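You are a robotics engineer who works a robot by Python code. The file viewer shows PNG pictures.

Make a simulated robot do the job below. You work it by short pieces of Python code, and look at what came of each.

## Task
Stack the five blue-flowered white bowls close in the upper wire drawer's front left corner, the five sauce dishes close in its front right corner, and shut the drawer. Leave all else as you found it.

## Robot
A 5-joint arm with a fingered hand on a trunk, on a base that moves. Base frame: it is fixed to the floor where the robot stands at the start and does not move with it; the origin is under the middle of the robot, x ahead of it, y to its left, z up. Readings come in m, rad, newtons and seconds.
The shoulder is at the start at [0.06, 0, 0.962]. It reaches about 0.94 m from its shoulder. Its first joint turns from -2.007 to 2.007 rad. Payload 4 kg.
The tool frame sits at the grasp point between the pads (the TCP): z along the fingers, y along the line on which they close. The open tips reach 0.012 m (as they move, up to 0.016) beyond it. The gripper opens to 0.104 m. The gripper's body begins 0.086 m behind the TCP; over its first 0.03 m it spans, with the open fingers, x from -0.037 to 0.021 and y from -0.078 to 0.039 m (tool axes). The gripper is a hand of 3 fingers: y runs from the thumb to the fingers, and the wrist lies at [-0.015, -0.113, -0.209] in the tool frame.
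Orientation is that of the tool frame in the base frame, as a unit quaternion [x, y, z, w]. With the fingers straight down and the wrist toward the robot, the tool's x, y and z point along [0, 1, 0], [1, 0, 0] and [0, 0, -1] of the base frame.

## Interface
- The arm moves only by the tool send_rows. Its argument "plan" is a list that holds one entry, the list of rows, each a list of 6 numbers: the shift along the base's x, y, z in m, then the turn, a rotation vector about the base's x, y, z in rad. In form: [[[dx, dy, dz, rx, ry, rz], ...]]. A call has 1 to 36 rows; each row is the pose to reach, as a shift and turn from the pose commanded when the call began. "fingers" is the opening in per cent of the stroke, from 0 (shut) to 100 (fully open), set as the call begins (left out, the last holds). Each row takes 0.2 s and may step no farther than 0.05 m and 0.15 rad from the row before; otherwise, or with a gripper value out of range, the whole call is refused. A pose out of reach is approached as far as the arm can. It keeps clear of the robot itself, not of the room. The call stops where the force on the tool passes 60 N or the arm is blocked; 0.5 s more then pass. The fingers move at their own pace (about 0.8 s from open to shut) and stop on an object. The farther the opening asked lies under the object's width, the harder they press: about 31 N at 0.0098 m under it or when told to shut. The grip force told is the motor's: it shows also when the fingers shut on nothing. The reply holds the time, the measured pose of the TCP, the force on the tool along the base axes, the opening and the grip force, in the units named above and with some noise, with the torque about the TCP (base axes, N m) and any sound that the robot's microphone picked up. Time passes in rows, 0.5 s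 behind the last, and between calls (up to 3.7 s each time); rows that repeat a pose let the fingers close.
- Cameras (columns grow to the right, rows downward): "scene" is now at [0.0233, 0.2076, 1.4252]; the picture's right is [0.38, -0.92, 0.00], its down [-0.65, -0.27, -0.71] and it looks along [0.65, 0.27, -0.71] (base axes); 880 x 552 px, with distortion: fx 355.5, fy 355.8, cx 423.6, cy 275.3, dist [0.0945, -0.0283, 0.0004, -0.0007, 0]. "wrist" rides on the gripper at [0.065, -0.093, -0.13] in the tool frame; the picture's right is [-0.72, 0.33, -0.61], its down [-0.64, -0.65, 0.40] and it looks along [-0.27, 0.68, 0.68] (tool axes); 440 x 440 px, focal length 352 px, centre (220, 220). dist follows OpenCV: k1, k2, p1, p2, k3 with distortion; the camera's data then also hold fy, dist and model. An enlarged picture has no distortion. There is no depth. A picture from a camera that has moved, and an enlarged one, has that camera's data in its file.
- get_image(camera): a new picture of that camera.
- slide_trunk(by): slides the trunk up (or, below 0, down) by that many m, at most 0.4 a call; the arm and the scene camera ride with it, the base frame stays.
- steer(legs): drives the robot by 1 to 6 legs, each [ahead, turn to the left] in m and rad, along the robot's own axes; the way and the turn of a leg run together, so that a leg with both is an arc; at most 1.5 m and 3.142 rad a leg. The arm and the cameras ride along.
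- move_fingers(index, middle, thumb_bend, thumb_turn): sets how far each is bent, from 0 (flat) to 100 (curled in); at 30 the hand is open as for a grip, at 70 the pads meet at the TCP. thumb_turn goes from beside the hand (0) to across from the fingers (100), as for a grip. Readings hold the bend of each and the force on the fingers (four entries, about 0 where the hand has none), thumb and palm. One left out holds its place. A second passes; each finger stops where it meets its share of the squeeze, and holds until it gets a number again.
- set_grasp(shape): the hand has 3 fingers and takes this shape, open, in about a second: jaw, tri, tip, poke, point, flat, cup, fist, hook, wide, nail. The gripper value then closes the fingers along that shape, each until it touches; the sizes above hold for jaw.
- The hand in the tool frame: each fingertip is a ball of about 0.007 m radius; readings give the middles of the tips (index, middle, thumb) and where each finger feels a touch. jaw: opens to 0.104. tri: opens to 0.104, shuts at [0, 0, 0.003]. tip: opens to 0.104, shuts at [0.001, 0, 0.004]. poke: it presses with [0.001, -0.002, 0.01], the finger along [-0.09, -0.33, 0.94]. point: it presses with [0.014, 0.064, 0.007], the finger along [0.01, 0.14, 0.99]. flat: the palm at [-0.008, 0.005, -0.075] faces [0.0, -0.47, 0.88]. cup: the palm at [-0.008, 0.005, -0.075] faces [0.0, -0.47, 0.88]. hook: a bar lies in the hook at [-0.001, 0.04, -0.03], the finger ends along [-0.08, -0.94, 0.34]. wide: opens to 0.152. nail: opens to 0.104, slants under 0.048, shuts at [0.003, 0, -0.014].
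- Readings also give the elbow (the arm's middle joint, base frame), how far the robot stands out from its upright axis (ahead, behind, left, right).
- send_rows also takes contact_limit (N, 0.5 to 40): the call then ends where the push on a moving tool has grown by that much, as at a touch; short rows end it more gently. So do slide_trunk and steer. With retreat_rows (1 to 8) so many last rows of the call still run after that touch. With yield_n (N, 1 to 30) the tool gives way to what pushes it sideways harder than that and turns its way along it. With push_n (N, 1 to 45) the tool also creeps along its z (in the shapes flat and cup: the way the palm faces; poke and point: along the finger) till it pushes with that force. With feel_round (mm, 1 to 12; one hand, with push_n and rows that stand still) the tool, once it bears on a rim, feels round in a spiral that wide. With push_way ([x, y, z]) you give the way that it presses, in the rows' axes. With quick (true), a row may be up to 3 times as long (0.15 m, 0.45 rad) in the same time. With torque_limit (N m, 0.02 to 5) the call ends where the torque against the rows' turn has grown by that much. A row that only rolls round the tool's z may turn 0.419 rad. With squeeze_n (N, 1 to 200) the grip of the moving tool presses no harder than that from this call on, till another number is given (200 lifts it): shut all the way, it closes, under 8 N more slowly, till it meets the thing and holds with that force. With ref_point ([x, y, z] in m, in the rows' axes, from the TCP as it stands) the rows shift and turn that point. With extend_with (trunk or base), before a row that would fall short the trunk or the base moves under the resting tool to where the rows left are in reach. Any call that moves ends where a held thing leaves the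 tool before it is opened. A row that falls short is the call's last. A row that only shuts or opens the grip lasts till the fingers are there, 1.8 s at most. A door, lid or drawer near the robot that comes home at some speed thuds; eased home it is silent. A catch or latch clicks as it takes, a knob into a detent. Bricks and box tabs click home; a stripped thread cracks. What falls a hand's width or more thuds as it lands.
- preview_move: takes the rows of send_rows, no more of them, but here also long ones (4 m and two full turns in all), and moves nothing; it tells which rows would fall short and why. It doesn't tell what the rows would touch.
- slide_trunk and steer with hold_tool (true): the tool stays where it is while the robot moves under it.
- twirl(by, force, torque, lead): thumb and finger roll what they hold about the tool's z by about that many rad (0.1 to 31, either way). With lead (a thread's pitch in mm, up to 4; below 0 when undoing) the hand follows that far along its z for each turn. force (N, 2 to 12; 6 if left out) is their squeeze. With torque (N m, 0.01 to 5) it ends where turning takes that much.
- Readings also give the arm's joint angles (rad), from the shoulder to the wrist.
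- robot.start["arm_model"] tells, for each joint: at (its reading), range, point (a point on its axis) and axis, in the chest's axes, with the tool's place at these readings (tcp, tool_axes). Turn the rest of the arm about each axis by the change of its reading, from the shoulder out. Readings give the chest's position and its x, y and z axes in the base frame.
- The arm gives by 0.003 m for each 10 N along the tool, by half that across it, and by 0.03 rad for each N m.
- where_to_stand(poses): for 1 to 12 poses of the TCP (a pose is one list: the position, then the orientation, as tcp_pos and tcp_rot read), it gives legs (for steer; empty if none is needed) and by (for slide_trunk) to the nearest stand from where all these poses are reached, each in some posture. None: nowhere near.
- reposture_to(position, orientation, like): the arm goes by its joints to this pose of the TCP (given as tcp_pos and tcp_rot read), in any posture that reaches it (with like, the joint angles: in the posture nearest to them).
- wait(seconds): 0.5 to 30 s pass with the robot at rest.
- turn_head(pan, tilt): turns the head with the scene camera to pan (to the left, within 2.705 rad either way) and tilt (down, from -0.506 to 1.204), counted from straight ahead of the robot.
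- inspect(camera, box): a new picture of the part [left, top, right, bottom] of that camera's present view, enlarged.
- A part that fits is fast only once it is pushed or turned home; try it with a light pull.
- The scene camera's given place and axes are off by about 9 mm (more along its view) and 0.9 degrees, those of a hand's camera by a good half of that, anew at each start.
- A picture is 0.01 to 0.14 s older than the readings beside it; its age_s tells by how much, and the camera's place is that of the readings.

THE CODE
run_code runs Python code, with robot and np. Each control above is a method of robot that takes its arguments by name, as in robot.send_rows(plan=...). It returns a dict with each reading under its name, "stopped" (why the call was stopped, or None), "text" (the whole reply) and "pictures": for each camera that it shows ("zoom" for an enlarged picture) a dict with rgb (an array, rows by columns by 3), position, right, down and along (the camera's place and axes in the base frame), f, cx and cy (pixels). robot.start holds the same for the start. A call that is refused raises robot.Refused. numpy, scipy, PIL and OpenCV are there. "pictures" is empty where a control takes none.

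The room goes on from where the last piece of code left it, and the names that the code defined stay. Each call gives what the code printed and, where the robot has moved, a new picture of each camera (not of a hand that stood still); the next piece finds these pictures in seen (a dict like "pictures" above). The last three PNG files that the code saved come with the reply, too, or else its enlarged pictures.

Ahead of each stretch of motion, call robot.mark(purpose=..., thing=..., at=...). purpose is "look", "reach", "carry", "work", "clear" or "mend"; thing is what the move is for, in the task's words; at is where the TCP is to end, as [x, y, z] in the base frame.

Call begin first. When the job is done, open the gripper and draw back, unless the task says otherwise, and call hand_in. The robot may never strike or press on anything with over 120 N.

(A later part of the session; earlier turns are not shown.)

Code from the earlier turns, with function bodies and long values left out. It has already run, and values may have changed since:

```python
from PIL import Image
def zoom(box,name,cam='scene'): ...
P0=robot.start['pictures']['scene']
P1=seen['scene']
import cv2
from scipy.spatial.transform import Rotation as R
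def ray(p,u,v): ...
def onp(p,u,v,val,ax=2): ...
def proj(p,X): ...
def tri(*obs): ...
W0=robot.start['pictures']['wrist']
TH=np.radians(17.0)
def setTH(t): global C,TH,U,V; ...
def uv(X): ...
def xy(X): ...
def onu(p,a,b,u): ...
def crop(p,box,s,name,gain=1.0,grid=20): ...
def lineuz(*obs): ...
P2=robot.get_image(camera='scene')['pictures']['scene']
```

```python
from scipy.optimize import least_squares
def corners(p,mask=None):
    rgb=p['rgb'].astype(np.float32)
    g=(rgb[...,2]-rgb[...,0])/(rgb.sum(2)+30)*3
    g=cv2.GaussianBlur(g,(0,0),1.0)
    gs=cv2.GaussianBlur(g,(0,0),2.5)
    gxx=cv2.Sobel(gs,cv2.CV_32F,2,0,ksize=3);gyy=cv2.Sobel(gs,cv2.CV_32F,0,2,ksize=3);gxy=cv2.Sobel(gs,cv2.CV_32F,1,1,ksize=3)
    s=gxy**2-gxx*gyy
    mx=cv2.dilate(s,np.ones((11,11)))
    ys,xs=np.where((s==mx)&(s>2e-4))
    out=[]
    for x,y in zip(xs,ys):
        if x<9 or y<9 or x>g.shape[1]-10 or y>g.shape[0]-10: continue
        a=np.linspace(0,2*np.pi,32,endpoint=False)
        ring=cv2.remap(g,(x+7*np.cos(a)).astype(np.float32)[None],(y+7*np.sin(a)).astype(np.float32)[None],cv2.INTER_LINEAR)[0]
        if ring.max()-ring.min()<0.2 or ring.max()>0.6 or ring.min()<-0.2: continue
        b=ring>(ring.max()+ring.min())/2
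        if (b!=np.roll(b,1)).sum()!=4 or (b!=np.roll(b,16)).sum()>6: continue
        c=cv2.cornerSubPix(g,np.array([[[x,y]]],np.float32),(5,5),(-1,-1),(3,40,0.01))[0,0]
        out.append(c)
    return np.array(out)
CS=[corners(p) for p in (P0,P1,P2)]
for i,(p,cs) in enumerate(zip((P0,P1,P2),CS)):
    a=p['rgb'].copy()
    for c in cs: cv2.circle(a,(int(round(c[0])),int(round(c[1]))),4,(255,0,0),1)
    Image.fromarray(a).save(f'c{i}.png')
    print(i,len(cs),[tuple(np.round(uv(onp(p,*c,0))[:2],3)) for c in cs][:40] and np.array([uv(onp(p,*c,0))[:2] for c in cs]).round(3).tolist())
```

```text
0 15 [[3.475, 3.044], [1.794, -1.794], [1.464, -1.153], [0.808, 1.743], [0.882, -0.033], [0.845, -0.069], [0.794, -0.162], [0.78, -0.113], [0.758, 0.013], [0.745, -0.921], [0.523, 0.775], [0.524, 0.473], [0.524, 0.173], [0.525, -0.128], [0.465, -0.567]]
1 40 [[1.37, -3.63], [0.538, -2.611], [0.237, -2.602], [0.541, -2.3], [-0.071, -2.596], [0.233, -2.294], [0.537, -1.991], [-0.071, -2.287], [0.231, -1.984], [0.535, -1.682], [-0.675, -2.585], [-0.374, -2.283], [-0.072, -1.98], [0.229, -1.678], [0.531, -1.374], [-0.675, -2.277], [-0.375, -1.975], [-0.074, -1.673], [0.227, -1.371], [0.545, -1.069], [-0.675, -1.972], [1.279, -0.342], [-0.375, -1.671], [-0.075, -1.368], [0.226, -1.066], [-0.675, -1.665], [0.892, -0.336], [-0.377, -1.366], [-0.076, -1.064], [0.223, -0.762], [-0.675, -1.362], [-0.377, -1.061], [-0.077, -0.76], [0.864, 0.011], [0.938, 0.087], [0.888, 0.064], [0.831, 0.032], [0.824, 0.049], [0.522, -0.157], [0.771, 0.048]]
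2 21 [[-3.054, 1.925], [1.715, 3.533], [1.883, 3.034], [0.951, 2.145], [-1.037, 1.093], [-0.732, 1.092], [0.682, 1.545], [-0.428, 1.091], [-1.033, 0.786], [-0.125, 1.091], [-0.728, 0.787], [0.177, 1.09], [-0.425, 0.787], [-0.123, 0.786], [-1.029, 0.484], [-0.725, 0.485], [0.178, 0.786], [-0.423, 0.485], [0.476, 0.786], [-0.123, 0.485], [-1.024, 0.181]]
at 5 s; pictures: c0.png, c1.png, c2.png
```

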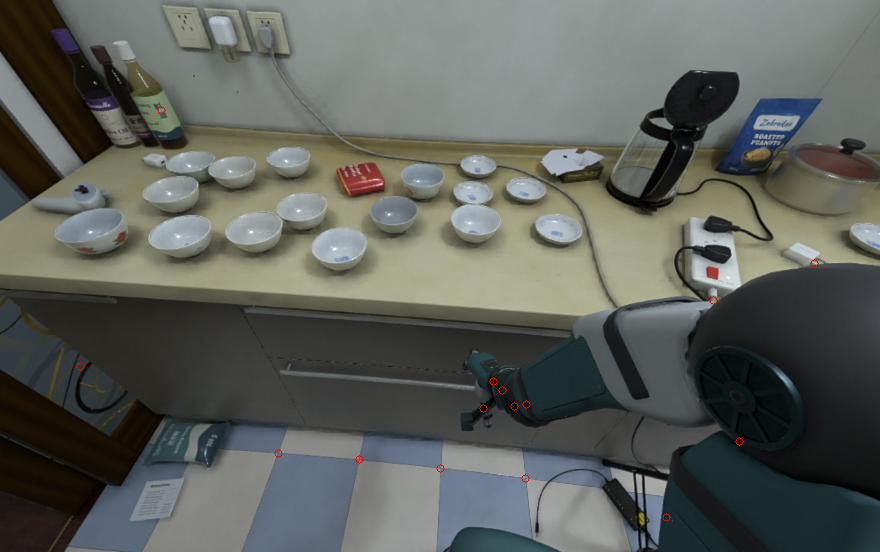

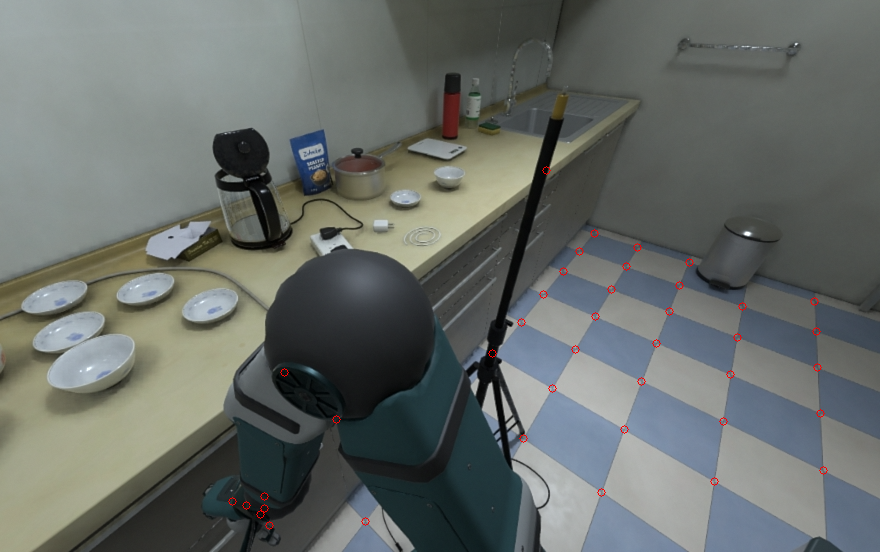

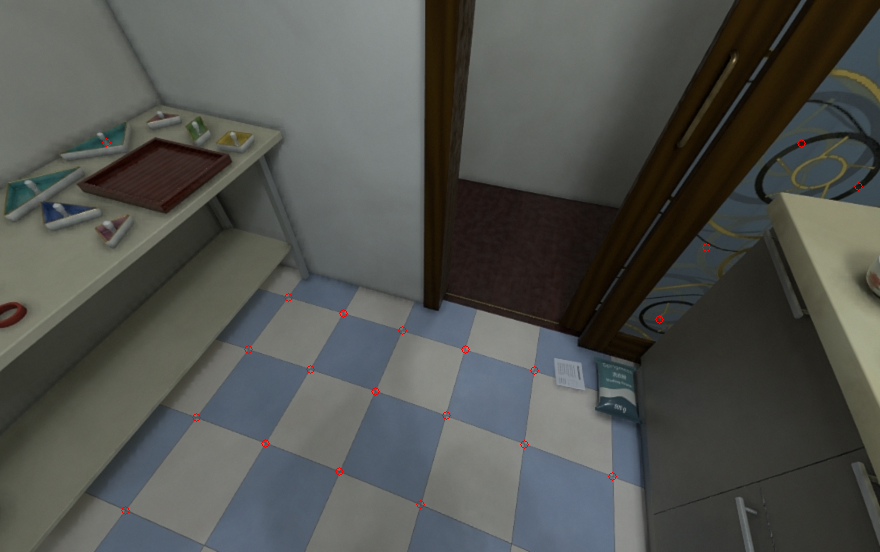

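```python
def corr(p,x):
    q=dict(p);M=np.stack([p['right'],p['down'],p['along']],1)
    uu,_,vv=np.linalg.svd(M);M=uu@vv
    M2=M@R.from_rotvec(x[:3]).as_matrix()
    q['right'],q['down'],q['along']=M2.T;q['position']=np.array(p['position'])+M@x[3:6]
    return q
off=[(0.524,-0.128),(0.524,-0.16),(0.477,-0.118)]
OB=[]
for k,(p,cs) in enumerate(zip((P0,P1,P2),CS)):
    for c in cs:
        g=(uv(onp(p,*c,0))[:2]-off[k])/0.302
        ij=np.round(g)
        if ij[0]<=0 and ij[0]>=-5 and ij[1]<=4 and ij[1]>=-8 and np.abs(g-ij).max()<0.1 and not(k==1 and abs(c[0]-546)<3): OB.append((k,c,ij))
print(len(OB))
def res(x):
    ps=[corr(p,x) for p in (P0,P1,P2)];t=x[8];r=[]
    for k,c,ij in OB:
        a=x[6]+ij[0]*x[9];b=x[7]+ij[1]*x[9]
        X=np.array([a*np.cos(t)-b*np.sin(t),a*np.sin(t)+b*np.cos(t),0])
        r+=list((proj(ps[k],X)[0]-c)/0.25)
    return np.r_[r,x[:3]/0.012,x[3:6]/0.007,(x[9]-0.3)/0.002]
so=least_squares(res,np.r_[np.zeros(6),0.5,-0.13,TH,0.3],loss='soft_l1')
print(so.x,np.degrees(so.x[:3]),np.degrees(so.x[8]),np.sqrt(np.mean(so.fun[:-7]**2))*0.25)
print(np.sqrt(np.diag(np.linalg.inv(so.jac.T@so.jac))))
print((so.fun[:-7]*0.25).reshape(-1,2).round(1).tolist())
```

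```text
49
[-0.0163  0.0039 -0.0036 -0.0006  0.004  -0.004   0.4947 -0.1387  0.3006  0.2994] [-0.9351  0.2226 -0.2089] 17.22332322291837 0.3310757548577798
[0.0007 0.0027 0.0022 0.0008 0.0031 0.0028 0.0013 0.0007 0.0034 0.0009]
[[-0.2, 0.1], [-0.1, 0.0], [0.2, -0.1], [0.0, -0.0], [0.4, -0.0], [0.2, 0.1], [-0.1, -0.1], [0.0, -0.0], [-0.0, 0.1], [0.2, -0.1], [0.1, -0.0], [-0.0, 0.1], [-0.1, -0.0], [0.1, 0.0], [-0.0, -0.0], [-0.1, -0.0], [0.0, -0.0], [0.1, -0.0], [0.0, -0.0], [-0.0, -0.0], [2.6, 1.6], [-0.1, 0.2], [0.1, 0.2], [0.1, 0.1], [-0.0, 0.1], [-0.0, -0.1], [-0.2, -0.0], [-0.0, 0.0], [-0.1, -0.0], [-0.1, -0.1], [-0.2, -0.2], [0.1, 0.1], [-0.1, -0.0], [-0.1, 0.1], [0.0, 0.0], [0.1, -0.0], [0.1, -0.2], [-0.0, 0.2], [0.0, 0.0], [-0.2, 0.1], [0.0, -0.1], [0.0, -0.1], [-0.2, 0.4], [-0.1, 0.2], [-0.1, -0.2], [0.0, 0.1], [0.2, -0.1], [0.2, -0.0], [-0.0, -0.2]]
at 5 s; pictures: none, as the robot has not moved
```

```python
XS=so.x[:6].copy(); setTH(so.x[8]); GRID=so.x[6:8].copy()
def S(p): return corr(p,XS)
Q0,Q1,Q2=S(P0),S(P1),S(P2)
print('upper bar front-bottom',lineuz((Q0,260,313),(Q0,400,323.5),(Q0,560,336.5),(W0,247,1),(W0,342,132)))
print('upper bar back-top',lineuz((Q0,260,307.5),(Q0,400,317.5),(W0,278,1),(W0,369,130)))
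print('counter lower edge',lineuz((Q0,230,303.5),(Q0,400,315.5),(Q0,560,329),(W0,339,1),(W0,439,144)))
print('seam',lineuz((Q0,280,357.5),(Q0,400,366.5),(W0,20,22),(W0,312,420)))
print('seam Q0-Q2',lineuz((Q0,280,357.5),(Q0,400,366.5),(Q2,762,484),(Q2,772,550)))
print('floor',uv(onp(Q0,400,434,0)),uv(onp(Q2,644,480,0)))
crop(P2,(620,180,880,552),2.5,'a.png',1.3)
crop(P1,(0,200,320,552),2.6,'b.png',1.2)
# arm model
AM=robot.start['arm_model']
def fk(q):
    T=np.eye(4)
    for a0,pt,ax,qi in zip(AM['at'],AM['point'],AM['axis'],q):
        ax=np.array(ax)
        if np.linalg.norm(ax)<.5: continue
        Rm=R.from_rotvec(ax/np.linalg.norm(ax)*(qi-a0)).as_matrix();M=np.eye(4);M[:3,:3]=Rm;M[:3,3]=np.array(pt)-Rm@pt;T=T@M
    return T[:3,:3]@AM['tcp']+T[:3,3],T[:3,:3]@np.array(AM['tool_axes']).T
pts=np.array(AM['point']);print(np.linalg.norm(pts[3]-pts[1]),np.linalg.norm(pts[5]-pts[3]),np.array(AM['tool_axes'])@(pts[5]-AM['tcp']),np.array(AM['tool_axes'])@AM['axis'][6],np.array(AM['tool_axes'])@(pts[6]-AM['tcp']))
print(fk([0,0,0,0,0,0,0]))
```

```text
upper bar front-bottom (array([0.5349, 0.7935]), array([-0.0003,  0.0004, -0.0001,  0.0006, -0.0006]))
upper bar back-top (array([0.5412, 0.8058]), array([ 0.0001, -0.0001,  0.0002, -0.0002]))
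counter lower edge (array([0.5239, 0.8351]), array([-0.0002, -0.0004,  0.0006,  0.0003, -0.0003]))
seam (array([0.5385, 0.6028]), array([ 0.0001, -0.0002, -0.002 ,  0.0021]))
seam Q0-Q2 (array([0.5642, 0.5566]), array([ 0.    , -0.0004, -0.0041,  0.0044]))
floor [0.5943 0.3223 0.    ] [0.5935 0.7843 0.    ]
0.3413386734608313 0.3565870160283462 [-0.0151 -0.1134 -0.2093] [0.     0.6018 0.7987] [-0.015  -0.0714 -0.1534]
(array([0.0952, 0.0148, 0.9294]), array([[-0.0001, -0.7987,  0.6018],
       [ 1.    , -0.0001, -0.    ],
       [ 0.0001,  0.6018,  0.7987]]))
at 5 s; pictures: a.png, b.png
```

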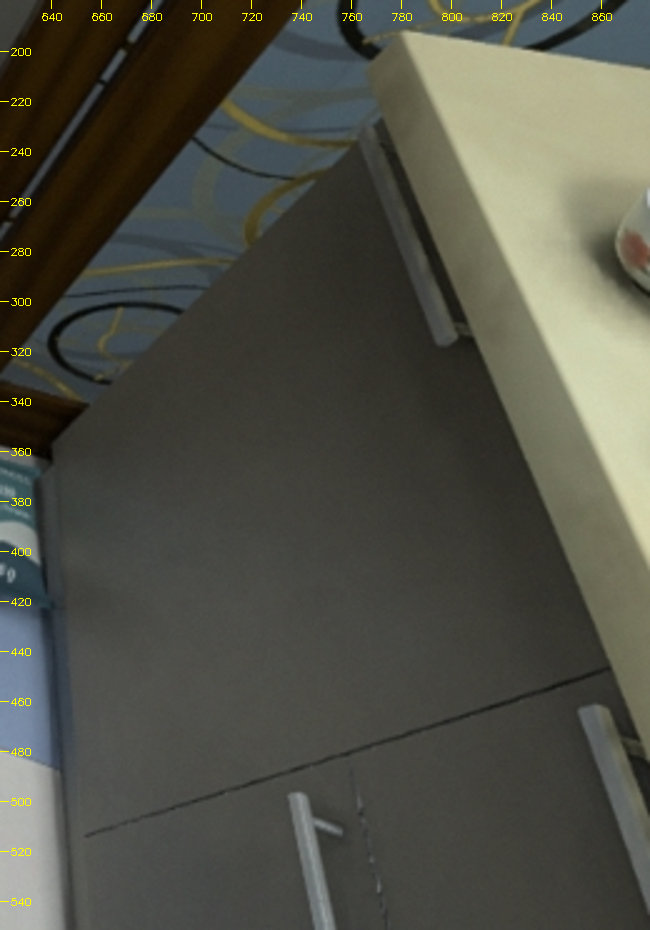

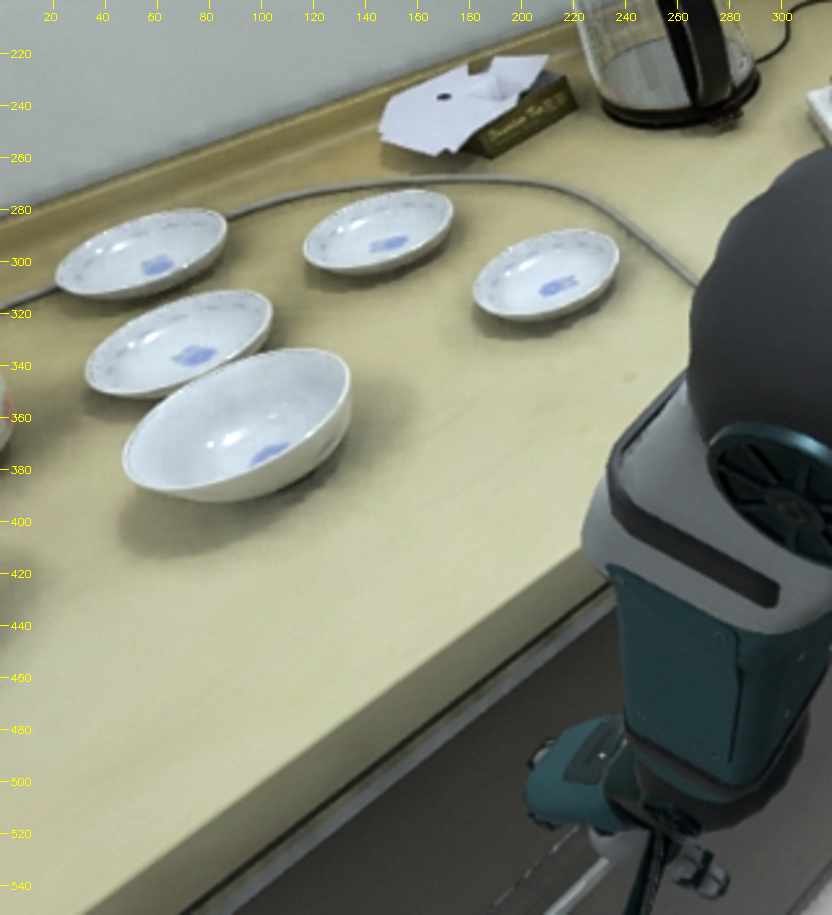

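```python
ZC=0.868
items=dict(B1=(Q0,181,232,0.06),B2=(Q0,339,245,0.06),B3=(Q0,476,220,0.06),B4=(Q0,289,157,0.06),B5=(Q1,449,173,0.06),D1=(Q0,558,228,0.025),D2=(Q0,473,192,0.025),D3=(Q0,526,188,0.025),D4=(Q0,478,164,0.025),D5=(Q1,405,197,0.025),
 o1=(Q0,92,225,0.07),o2=(Q0,254,228,0.06),o3=(Q0,302,207,0.06),o4=(Q0,394,210,0.06),o5=(Q0,422,175,0.065),o6=(Q0,233,167,0.06),o7=(Q0,191,161,0.06),o8=(Q0,171,189,0.06))
for k,(p,a,b,h) in items.items(): print(k,uv(onp(p,a,b,ZC+h)))
print('edge',uv(onp(Q0,300,293.5,ZC)),uv(onp(Q0,560,315,ZC)),uv(onp(Q1,60,533,ZC)),uv(onp(Q2,783,192,ZC)),uv(onp(Q2,870,370,ZC)),'back',uv(onp(Q0,300,143,ZC)))
print('feet',uv(onp(Q0,604,462,0.01)),uv(onp(Q1,522,433,0.01)))
for z in (0.2,0.3,0.4,0.5,0.6): print(z,'hub',uv(onp(Q1,487,372,z)),'strut end',uv(onp(Q0,645,550,z-.15)))
for z in (1.2,1.3,1.35,1.4): print(z,'top',uv(onp(Q1,566,87,z)))
for z in (0.1,0.2,0.3): print('base corner',z,onp(Q0,455,540,z),onp(Q0,470,527,z),onp(Q0,558,550,z),onp(Q1,820,540,z))
for nm,(p,a,b) in dict(plug=(Q0,536,533),cordtop=(Q0,580,469),brick=(Q0,612,482),brick2=(Q0,642,525),cord2=(Q1,549,495),cord3=(Q1,540,508),bag=(Q0,210,468),paper=(Q0,170,515),bin=(Q1,722,290),leg3=(Q1,508,465)).items(): print(nm,uv(onp(p,a,b,0.0)))
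print('table',uv(onp(Q2,281,133,0.75)),uv(onp(Q2,0,360,0.75)),uv(onp(Q2,306,279,0)))
```

```text
B1 [0.6315 0.7511 0.928 ]
B2 [0.6258 0.4176 0.928 ]
B3 [0.7408 0.1302 0.928 ]
B4 [0.9701 0.6439 0.928 ]
B5 [ 0.7489 -0.9222  0.928 ]
D1 [ 0.7736 -0.0652  0.893 ]
D2 [0.9084 0.133  0.893 ]
D3 [ 0.9398 -0.0083  0.893 ]
D4 [1.056  0.1184 0.893 ]
D5 [ 0.795  -0.7308  0.893 ]
o1 [0.6223 0.921  0.938 ]
o2 [0.6612 0.6114 0.928 ]
o3 [0.7481 0.5358 0.928 ]
o4 [0.7602 0.3215 0.928 ]
o5 [0.9123 0.27   0.933 ]
o6 [0.8988 0.7658 0.928 ]
o7 [0.9127 0.8824 0.928 ]
o8 [0.7815 0.8589 0.928 ]
edge [0.5368 0.4848 0.868 ] [ 0.5319 -0.0364  0.868 ] [0.53   0.2573 0.868 ] [0.5453 1.2331 0.868 ] [0.5481 0.7507 0.868 ] back [1.1708 0.6947 0.868 ]
feet [ 0.5743 -0.4208  0.01  ] [ 0.2073 -0.7485  0.01  ]
0.2 hub [ 0.4124 -0.7805  0.2   ] strut end [ 0.3298 -0.4572  0.05  ]
0.3 hub [ 0.3832 -0.7084  0.3   ] strut end [ 0.3115 -0.41    0.15  ]
0.4 hub [ 0.354  -0.6362  0.4   ] strut end [ 0.2932 -0.3628  0.25  ]
0.5 hub [ 0.3248 -0.5641  0.5   ] strut end [ 0.2749 -0.3157  0.35  ]
0.6 hub [ 0.2956 -0.492   0.6   ] strut end [ 0.2566 -0.2685  0.45  ]
1.2 top [ 0.4715 -1.1149  1.2   ]
1.3 top [ 0.2944 -0.5979  1.3   ]
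1.35 top [ 0.2058 -0.3394  1.35  ]
1.4 top [ 0.1172 -0.081   1.4   ]
base corner 0.1 [0.237  0.1885 0.1   ] [0.2833 0.1566 0.1   ] [ 0.3336 -0.0919  0.1   ] [-0.3234 -1.1081  0.1   ]
base corner 0.2 [0.2205 0.1898 0.2   ] [0.2633 0.1603 0.2   ] [ 0.3098 -0.0694  0.2   ] [-0.2981 -1.0162  0.2   ]
base corner 0.3 [0.204  0.1911 0.3   ] [0.2433 0.164  0.3   ] [ 0.286  -0.0469  0.3   ] [-0.2727 -0.9242  0.3   ]
plug [ 0.3422 -0.1535  0.    ]
cordtop [ 0.5444 -0.3349  0.    ]
brick [ 0.5163 -0.4348  0.    ]
brick2 [ 0.4031 -0.4938  0.    ]
cord2 [ 0.0352 -0.6073 -0.    ]
cord3 [ 0.0438 -0.5485  0.    ]
bag [0.431  0.9747 0.    ]
paper [0.2919 1.0292 0.    ]
bin [-0.3024 -2.3314  0.    ]
leg3 [ 0.1952 -0.6054  0.    ]
table [-0.9148  1.2716  0.75  ] [-0.9149  0.3338  0.75  ] [-0.9785  1.1879  0.    ]
at 5 s; pictures: none, as the robot has not moved
```

```python
robot.mark(purpose='look',thing='the floor round the base and the light stand',at=[0.368,0.2325,0.745])
r=robot.turn_head(pan=-0.5,tilt=1.2)
P3=robot.get_image(camera='scene')['pictures']['scene'];Q3=S(P3)
print({k:v for k,v in Q3.items() if k!='rgb'})
```

```text
{'position': array([-0.0112,  0.147 ,  1.3959]), 'right': array([-0.4777, -0.8785,  0.005 ]), 'down': array([-0.8251,  0.4467, -0.3459]), 'along': array([ 0.3016, -0.1694, -0.9383]), 'f': 355.5, 'cx': 423.6, 'cy': 275.3, 'fy': 355.8, 'dist': array([ 0.0945, -0.0283,  0.0004, -0.0007,  0.    ]), 'model': 'radial', 'age_s': 0.045}
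at 7 s; pictures: scene, wrist
```

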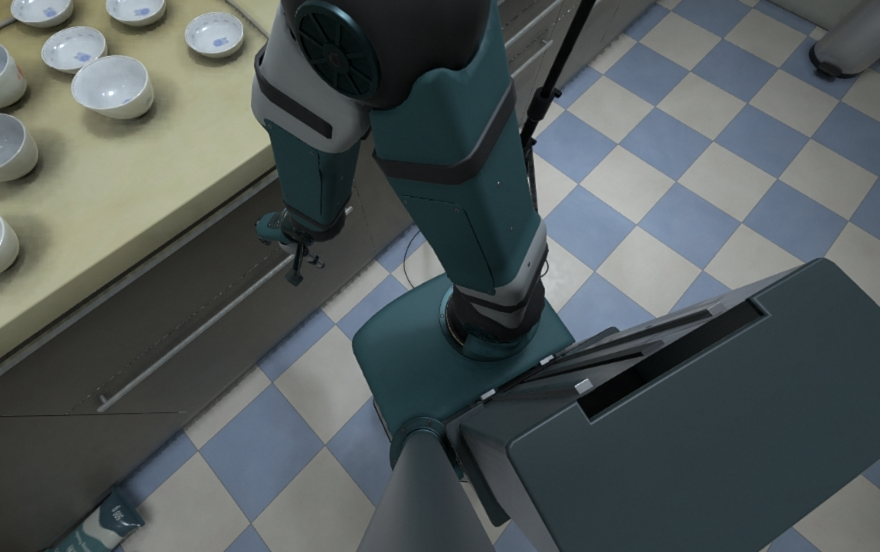

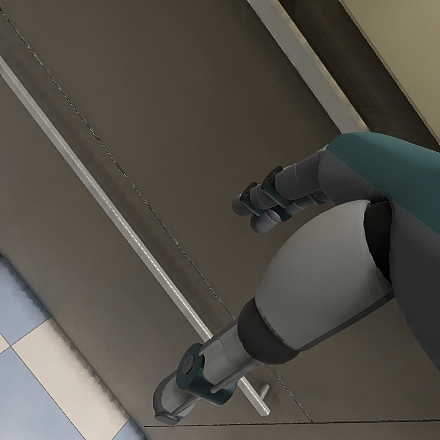

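```python
print('plat corner',tri((Q3,353,343),(Q0,455,540)))
print('shoulder base', [ (z,proj(Q3,[0.06,0,z])[0]) for z in (0.75,0.8,0.86,0.96)])
for z in (0.78,0.82): print(z,[onp(Q3,*a,z) for a in [(353,343),(400,297),(447,272),(388,432),(574,341),(460,415)]])
print('col top',tri((Q3,822,259),(Q1,818,539)))
for z in (1.1,1.15,1.2): print(z,[onp(Q3,*a,z) for a in [(822,259),(507,448)]])
z1=zoom([340,360,520,552],'z1.png')
z2=zoom([0,0,280,175],'z2.png')
z3=zoom([380,150,620,300],'z3.png')
Z3a=S(z2)
```

```text
plat corner (array([0.115 , 0.1964, 0.8554]), [0.0035, 0.0035])
shoulder base [(0.75, array([473.8518, 329.5088])), (0.8, array([477.8856, 323.497 ])), (0.86, array([483.6408, 314.9362])), (0.96, array([496.4287, 295.9836]))]
0.78 [array([0.1359, 0.201 , 0.78  ]), array([0.1704, 0.0932, 0.78  ]), array([ 0.1719, -0.0054,  0.78  ]), array([-0.0159,  0.2093,  0.78  ]), array([-0.04  , -0.1327,  0.78  ]), array([-0.0491,  0.098 ,  0.78  ])]
0.82 [array([0.1264, 0.1975, 0.82  ]), array([0.1587, 0.0967, 0.82  ]), array([0.16  , 0.0045, 0.82  ]), array([-0.0156,  0.2053,  0.82  ]), array([-0.0381, -0.1146,  0.82  ]), array([-0.0466,  0.1012,  0.82  ])]
col top (array([-0.0498, -0.1168,  1.1777]), [0.0005, 0.0005])
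1.1 [array([-0.0641, -0.2111,  1.1   ]), array([-0.0647,  0.1042,  1.1   ])]
1.15 [array([-0.0552, -0.1506,  1.15  ]), array([-0.0556,  0.1115,  1.15  ])]
1.2 [array([-0.0462, -0.0901,  1.2   ]), array([-0.0466,  0.1187,  1.2   ])]
at 7 s; pictures: z1.png, z2.png, z3.png
```

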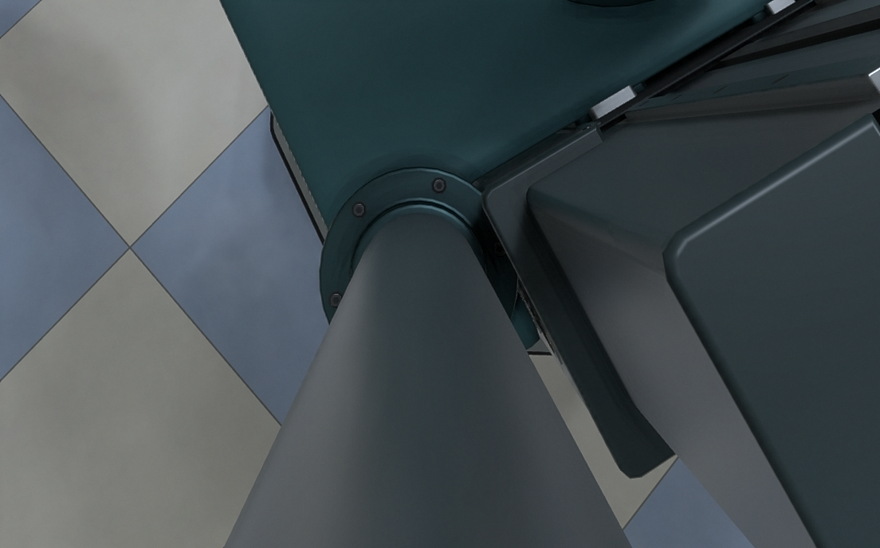

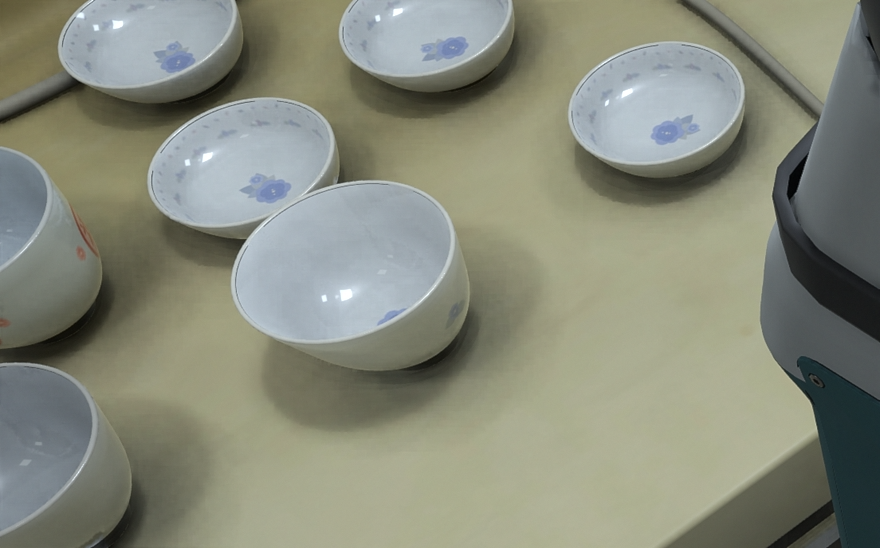

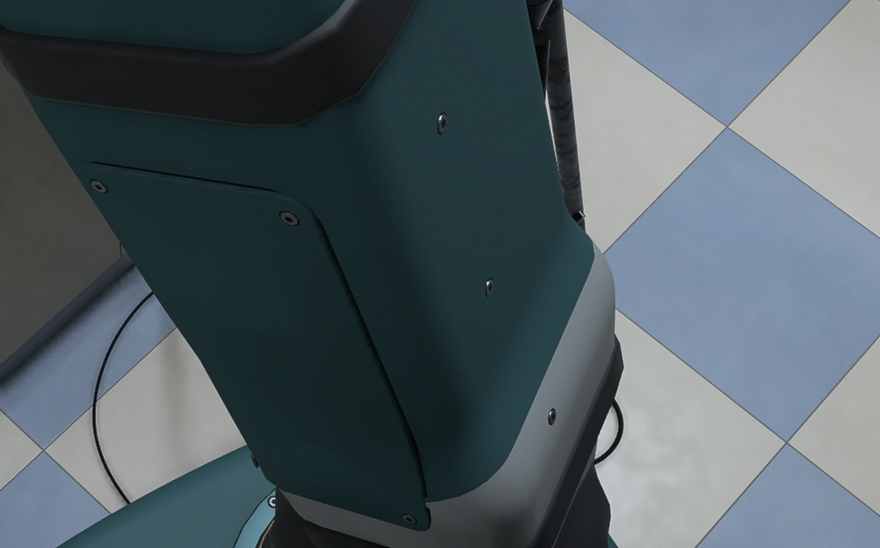

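```python
LAST=dict(robot.start)
def keep(r):
    global LAST
    LAST=r;return r
def chest(r=None):
    r=r or LAST
    ax=np.array(r['chest axes']);return np.array(r['chest position']),np.arctan2(ax[0,1],ax[0,0])
def stand(r=None):
    c,h=chest(r);return np.r_[uv(c),np.degrees(h-TH)]
def brief(r):
    keep(r)
    Rm=R.from_quat(r['tcp_rot']).as_matrix()
    print('t',r['clock'],'stop',r['stopped'],'| tcp uvz',uv(r['tcp_pos']),'tilt %.1f'%np.degrees(np.arccos(-Rm[2,2])),'F',uv(r['force']).round(1),'T',uv(r['torque']).round(2),'w',r['width'],'g',r['grip_force'],'ff',r['finger forces'],'q',r['joint angles'],'stand',stand(r))
    known=('clock','tcp_pos','tcp_rot','force:','torque','width','grip_force','shape','bend','finger forces','fingertips','joint angles','elbow','trunk travel','robot x','stands out','chest','head pan')
    for l in r['text'].split('\n'):
        if not l.startswith(known): print('   >>',l)
    return r
def sim(st,legs):
    u,v,t=st[0],st[1],np.radians(st[-1]);out=[]
    for L,a in legs:
        ch=L*np.sinc(a/2/np.pi);u+=ch*np.cos(t+a/2);v+=ch*np.sin(t+a/2);t+=a;out.append((u,v,np.degrees(t)))
    return np.array(out)
legs=[[-0.13,0],[-0.27,np.radians(-63)],[-0.06,np.radians(63)+TH]]
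print(sim(stand(),legs))
robot.mark(purpose='reach',thing='the upper wire drawer handle',at=list(xy([0.54,0.28,0.80])))
robot.turn_head(pan=0.0,tilt=0.7)
r=brief(robot.steer(legs=[[float(a),float(b)] for a,b in legs]))
print(r['text'])
```

```text
[[ -0.124    0.039  -17.2233]
 [ -0.2933   0.2318 -80.2233]
 [ -0.3355   0.2674   0.    ]]
t 16.0 stop None | tcp uvz [0.031  0.4985 0.7442] tilt 0.3 F [-0.2  0.2 -0.1] T [ 0.   -0.03 -0.02] w 0.1038 g 0.0 ff [0.0, 0.0, 0.0, 0.0, 0.1, 0.1] q [-0.607, 0.271, 0.0, 2.559, 0.0, -0.332, 0.007] stand [-0.3367  0.2668  0.9623 -0.0351]
clock: 16.0
tcp_pos: [-0.118, 0.4853, 0.7442]
tcp_rot: [0.329, 0.944, 0.001, -0.002]
force: [-0.2, 0.1, -0.1]
torque: [0.01, -0.03, -0.02]
width: 0.1038
grip_force: 0.0
shape: jaw
bend: [30.0, 30.0, 30.0, 97.0]
finger forces: [0.0, 0.0, 0.0, 0.0, 0.1, 0.1]
fingertips: [[0.0056, 0.0581, 0.0024], [-0.011, 0.0597, 0.0042], [0.0007, -0.059, 0.0015]]
joint angles: [-0.607, 0.271, 0.0, 2.559, 0.0, -0.332, 0.007]
elbow: [-0.2673, 0.2746, 1.2798]
trunk travel left (down, up): [-0.475, 0.515]
robot x, y, heading: [-0.4007, 0.1537, 0.3]
stands out: [0.441, 0.286, 0.326, 0.326]
chest position: [-0.4006, 0.1551, 0.9623]
chest axes: [[0.9553, 0.2955, 0.0002], [-0.2955, 0.9553, -0.0001], [-0.0002, 0.0001, 1.0]]
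head pan, tilt: [-0.002, 0.702]
at 16 s; pictures: scene, wrist
```

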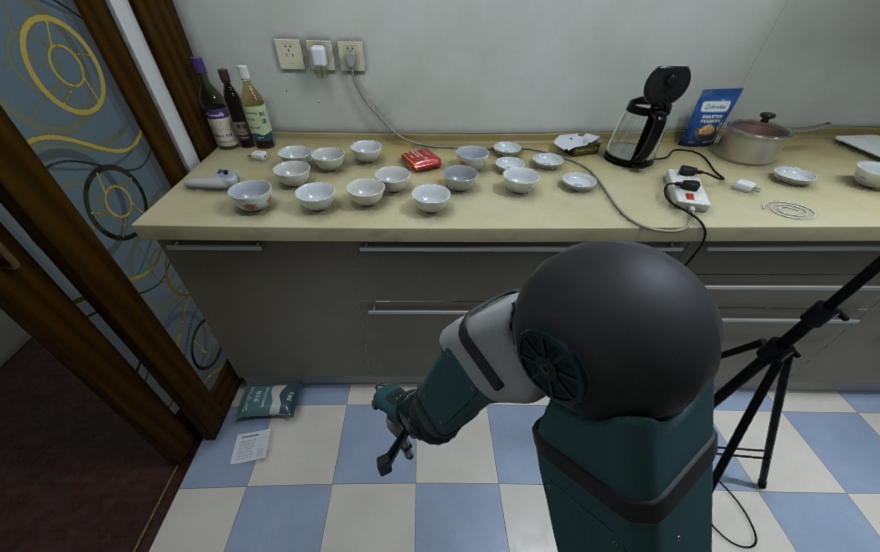

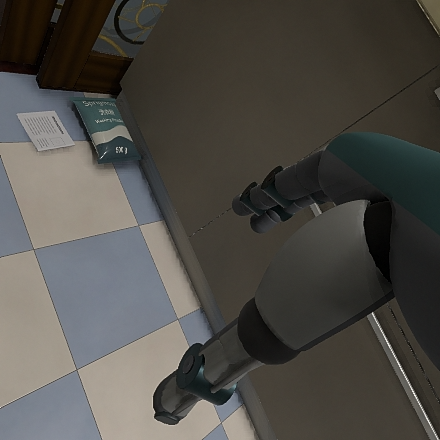

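```python
P4=seen['scene'];Q4=S(P4);W4=seen['wrist'];R4=dict(LAST)
def tilecheck(p,show=True):
    out=[]
    for c in corners(p):
        X=uv(onp(p,*c,0))[:2];g=(X-GRID)/0.2994;e=(g-np.round(g))*0.2994
        if np.abs(e).max()<0.04 and X[0]<0.55 and X[0]>-1 and -2.5<X[1]<1.2: out.append(np.r_[c,np.round(g),e])
    if show: print(np.array(out))
    return np.array(out)
T4=tilecheck(Q4);TW4=tilecheck(W4);T3=tilecheck(Q3)
ZZ=[S(zoom(b,'z%d.png'%i)) for i,b in enumerate([[270,130,420,225],[400,130,550,225],[480,125,630,220]])]
```

```text
[[346.3429 404.2358  -0.       3.      -0.0006   0.0008]
 [487.2196 404.9115  -0.       1.      -0.0044  -0.0034]
 [857.308  412.4465  -0.      -4.      -0.0016   0.0007]
 [415.2913 482.825   -1.       2.      -0.0013   0.0004]
 [498.2963 483.1789  -1.       1.      -0.0009   0.0002]
 [331.9153 483.7061  -1.       3.      -0.0008   0.0004]
 [246.2409 486.0602  -1.       4.      -0.0005   0.0009]
 [758.614  490.8624  -1.      -2.      -0.0011  -0.0028]
 [846.318  492.6849  -1.      -3.      -0.0015   0.    ]]
[[138.0859 225.1524   0.       3.       0.0073   0.0059]
 [ 33.4056 249.1444  -1.       3.       0.0083   0.0039]
 [177.6229 319.0605   0.       2.       0.0096   0.0055]
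 [ 76.4872 369.4691  -1.       2.       0.0095   0.0045]
 [220.8117 422.6468   0.       1.       0.0106   0.0055]]
[[670.3985  10.4577   0.      -7.       0.0002   0.0018]
 [722.3328  38.2246  -1.      -7.      -0.0014   0.0017]
 [637.6774  41.2426  -0.      -6.      -0.0001   0.0003]
 [778.6332  67.6168  -2.      -7.      -0.0002  -0.0006]
 [689.6642  71.0088  -1.      -6.      -0.0004   0.0013]
 [602.6122  74.3537  -0.      -5.      -0.0007   0.001 ]
 [839.7525 100.2958  -3.      -7.      -0.0007   0.0004]
 [747.0502 102.7393  -2.      -6.      -0.0005  -0.0002]
 [654.8805 106.3018  -1.      -5.      -0.0011   0.0011]
 [565.4567 109.3181  -0.      -4.      -0.0009   0.0007]
 [810.0341 137.7084  -3.      -6.      -0.0009  -0.0001]
 [712.8002 140.6139  -2.      -5.      -0.0011   0.0001]
 [617.7042 143.7233  -1.      -4.      -0.0009   0.0002]
 [524.7595 148.2231  -0.      -3.      -0.0034   0.013 ]
 [776.9881 178.3132  -3.      -5.      -0.0004  -0.    ]
 [675.743  181.0542  -2.      -4.      -0.0006   0.0002]
 [578.0034 183.604   -1.      -3.      -0.0002   0.0004]
 [848.0981 220.5131  -4.      -5.      -0.0008   0.0004]
 [741.2638 222.3394  -3.      -4.      -0.0011  -0.0002]
 [636.2613 224.4256  -2.      -3.      -0.0006   0.0005]
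 [702.4614 269.894   -3.      -3.      -0.0011   0.0003]
 [594.261  270.9246  -2.      -2.      -0.0005   0.0001]
 [389.8914 273.0024   0.       0.       0.0003   0.0002]
 [335.0265 323.8498  -0.       1.      -0.0001   0.0002]
 [271.998  382.112   -0.       2.      -0.0009   0.0001]
 [324.6693 444.8163  -1.       2.      -0.0005   0.0003]
 [197.7883 450.453   -0.       3.      -0.0014   0.0003]
 [250.4696 522.9346  -1.       3.      -0.0008   0.0003]]
at 16 s; pictures: z0.png, z1.png, z2.png
```

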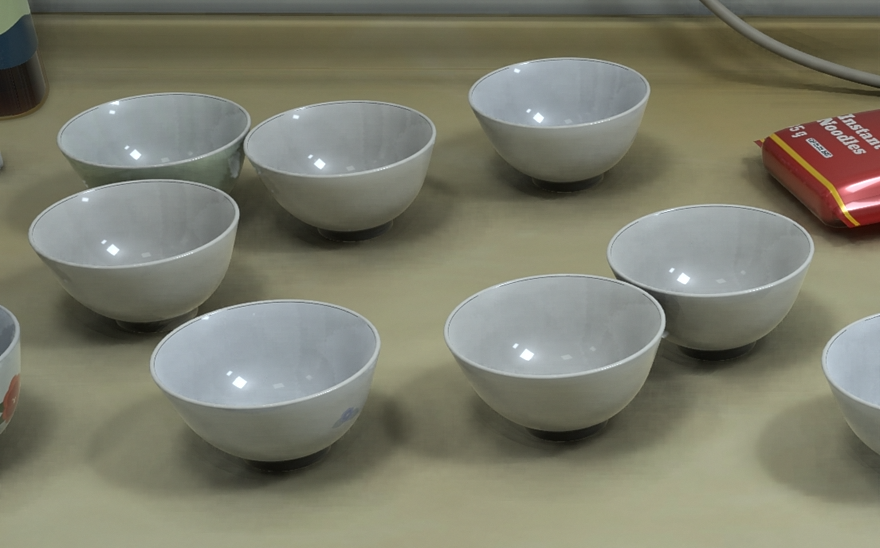

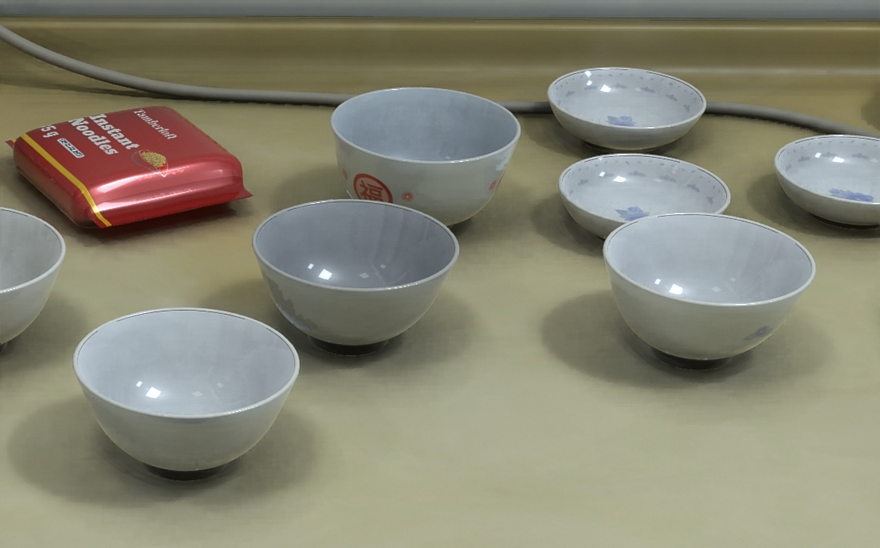

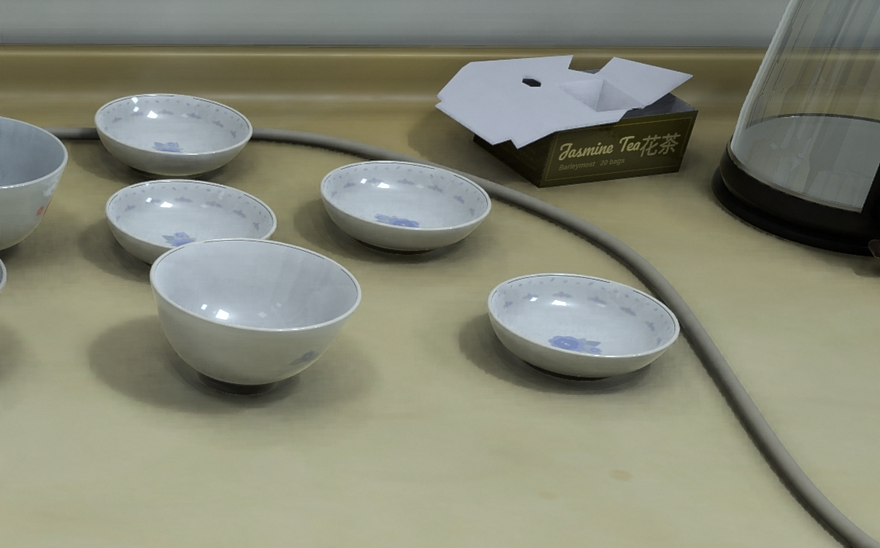

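```python
from scipy.ndimage import map_coordinates,gaussian_filter
def circ(x,n=90,nrm=None):
    a=np.linspace(0,2*np.pi,n,endpoint=False)
    P=np.stack([x[3]*np.cos(a),x[3]*np.sin(a),0*a],1)
    if len(x)>4: P=R.from_rotvec([x[4],x[5],0]).apply(P)
    return (P+x[:3])@C
def gray(p):
    if '_g' not in p: p['_g']=gaussian_filter(p['rgb'].astype(float).mean(2),0.6)
    return p['_g']
def ridge(p,x,rng,n=90):
    X=circ(x,n);pp=proj(p,X);t=np.roll(pp,-1,0)-np.roll(pp,1,0);t/=np.linalg.norm(t,axis=1)[:,None];nn=np.stack([t[:,1],-t[:,0]],1)
    sc=p['f']/((X.mean(0)-p['position'])@p['along'])
    w=max(1.3,0.0017*sc);K=max(1.2,rng*sc);s=np.linspace(-K,K,41);g=gray(p)
    def samp(o):
        v=0
        for dt in(-1,0,1):
            q=pp[:,None]+(s+o)[None,:,None]*nn[:,None]+dt*t[:,None]*max(1,0.001*sc)
            v=v+map_coordinates(g,[q[...,1],q[...,0]],order=1,mode='nearest')
        return v/3
    c=samp(0);rs=c-0.6*np.maximum(samp(-w),samp(w))-0.4*np.minimum(samp(-w),samp(w))
    i=rs.argmax(1);m=rs.max(1);H,Wd=g.shape
    q=pp+s[i][:,None]*nn
    ok=(m>4)&(i>0)&(i<40)&(q[:,0]>3)&(q[:,0]<Wd-4)&(q[:,1]>3)&(q[:,1]<H-4)
    return q,nn,ok,sc
def fitrim(views,x0,free=(0,1,2,3),rngs=(0.008,0.005,0.003,0.002,0.0015),verbose=True):
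    x=np.array(x0,float);free=list(free)
    for rng in rngs:
        D=[(p,)+ridge(p,x,rng) for p in views]
        def f(y):
            xx=x.copy();xx[free]=y
            return np.concatenate([(((proj(p,circ(xx))-q)*nn).sum(1)/sc*1000)[ok] for p,q,nn,ok,sc in D]+[(y-np.array(x0)[free])*5])
        so=least_squares(f,x[free],loss='cauchy',f_scale=max(0.4,rng*200),x_scale=0.01);x[free]=so.x
    if verbose: print('   fit',x,'n',[int(d[3].sum()) for d in D],'med',np.median(np.abs(so.fun)).round(2))
    return x
def draw(p,xs,name,box=None,s=1):
    a=p['rgb'].copy()
    if s!=1: a=cv2.resize(a,None,fx=s,fy=s,interpolation=cv2.INTER_CUBIC)
    for x in xs:
        for q in proj(p,circ(x,40)): cv2.circle(a,(int(round((q[0]+.5)*s-.5)),int(round((q[1]+.5)*s-.5))),1,(255,0,0),-1)
    im=Image.fromarray(a)
    if box: im=im.crop([b*s for b in box])
    im.save(name)
init=dict(B1=((Q0,181,232),(ZZ[0],265,352)),B2=((Q0,339,245),(ZZ[1],187,362)),B3=((Q0,476,220),(ZZ[1],709,258)),B4=((Q0,289,157),(ZZ[0],559,91)),
 D1=((Q0,558,228),(ZZ[2],584,314)),D2=((Q0,473,191),(ZZ[2],191,216)),D3=((Q0,526,188),(ZZ[2],405,195)),D4=((Q0,478,164),(ZZ[2],173,124)),D5=((Q1,405,197),(Q4,795,173)))
IT={}
for k,ob in init.items():
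    X,e=tri(*ob);X=uv(X);print(k,X,e)
    vs=[Q0,Q4,ob[1][0]]+([Q1,Q3,Z3a] if k in('B3','D1','D2','D3','D4') else [])
    if k=='D5': vs=[Q1,Q4]
    IT[k]=fitrim(vs,np.r_[X,0.056 if k[0]=='B' else 0.048])
draw(ZZ[2],IT.values(),'a.png');draw(Z3a,IT.values(),'b.png');draw(Q0,IT.values(),'c.png',(120,130,600,290),2)
```

```text
B1 [0.6244 0.744  0.9352] [0.0007, 0.0007]
   fit [0.6226 0.7419 0.9384 0.0529] n [74, 78, 72] med 0.37
B2 [0.6152 0.4131 0.9374] [0.0002, 0.0002]
   fit [0.6201 0.4142 0.9352 0.053 ] n [79, 88, 72] med 0.62
B3 [0.7306 0.132  0.9367] [0.0013, 0.0013]
   fit [0.7337 0.1332 0.9372 0.0541] n [73, 74, 89, 85, 82, 90] med 0.52
B4 [0.9578 0.6379 0.9356] [0.0008, 0.0008]
   fit [0.9625 0.6392 0.9332 0.0517] n [71, 85, 64] med 0.47
D1 [ 0.7484 -0.0561  0.9121] [0.0002, 0.0002]
   fit [ 0.7586 -0.0592  0.9077  0.049 ] n [70, 77, 90, 77, 73, 81] med 0.55
D2 [0.8918 0.1335 0.9053] [0.0015, 0.0015]
   fit [0.8854 0.1351 0.9087 0.0491] n [58, 61, 80, 80, 82, 87] med 0.61
D3 [ 0.9171 -0.0031  0.907 ] [0.0, 0.0]
   fit [ 0.9178 -0.0019  0.9078  0.0487] n [64, 86, 80, 86, 42, 25] med 0.83
D4 [1.0287 0.1199 0.9071] [0.0008, 0.0008]
   fit [1.0256 0.1223 0.9087 0.0476] n [64, 89, 68, 77, 45, 38] med 0.92
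D5 [ 0.7677 -0.7011  0.9127] [0.0009, 0.0009]
   fit [ 0.7747 -0.7128  0.9093  0.0465] n [69, 67] med 0.87
at 16 s; pictures: a.png, b.png, c.png
```

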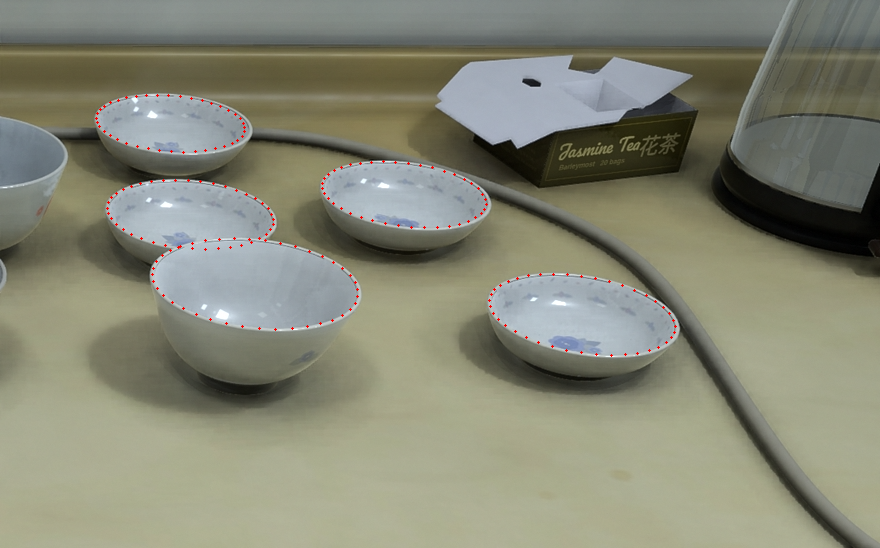

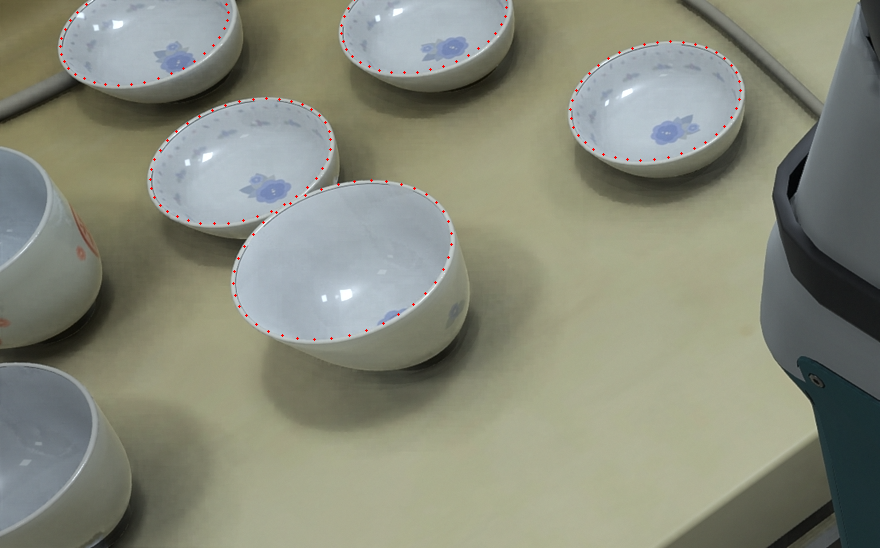

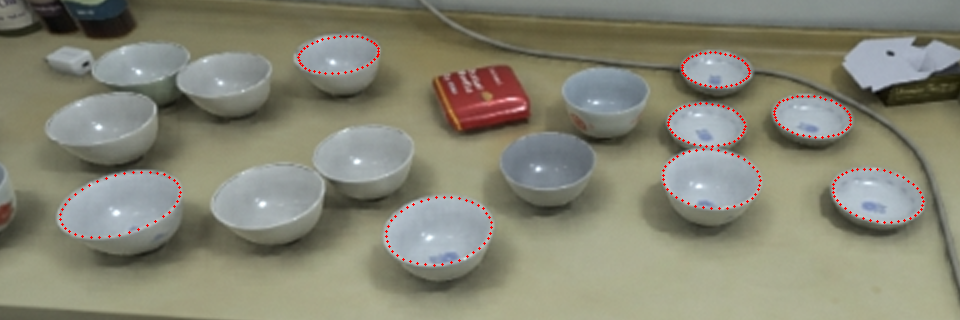

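```python
ZH=S(zoom([335,215,435,330],'z0.png'))
ZH2=S(zoom([120,200,270,280],'z1.png'))
ZT=S(zoom([680,220,880,552],'z2.png'))
print(ZH['rgb'].shape,ZH['f'],ZH2['rgb'].shape)
```

```text
(548, 880, 3) 1700.1 (548, 880, 3)
at 16 s; pictures: z0.png, z1.png, z2.png
```

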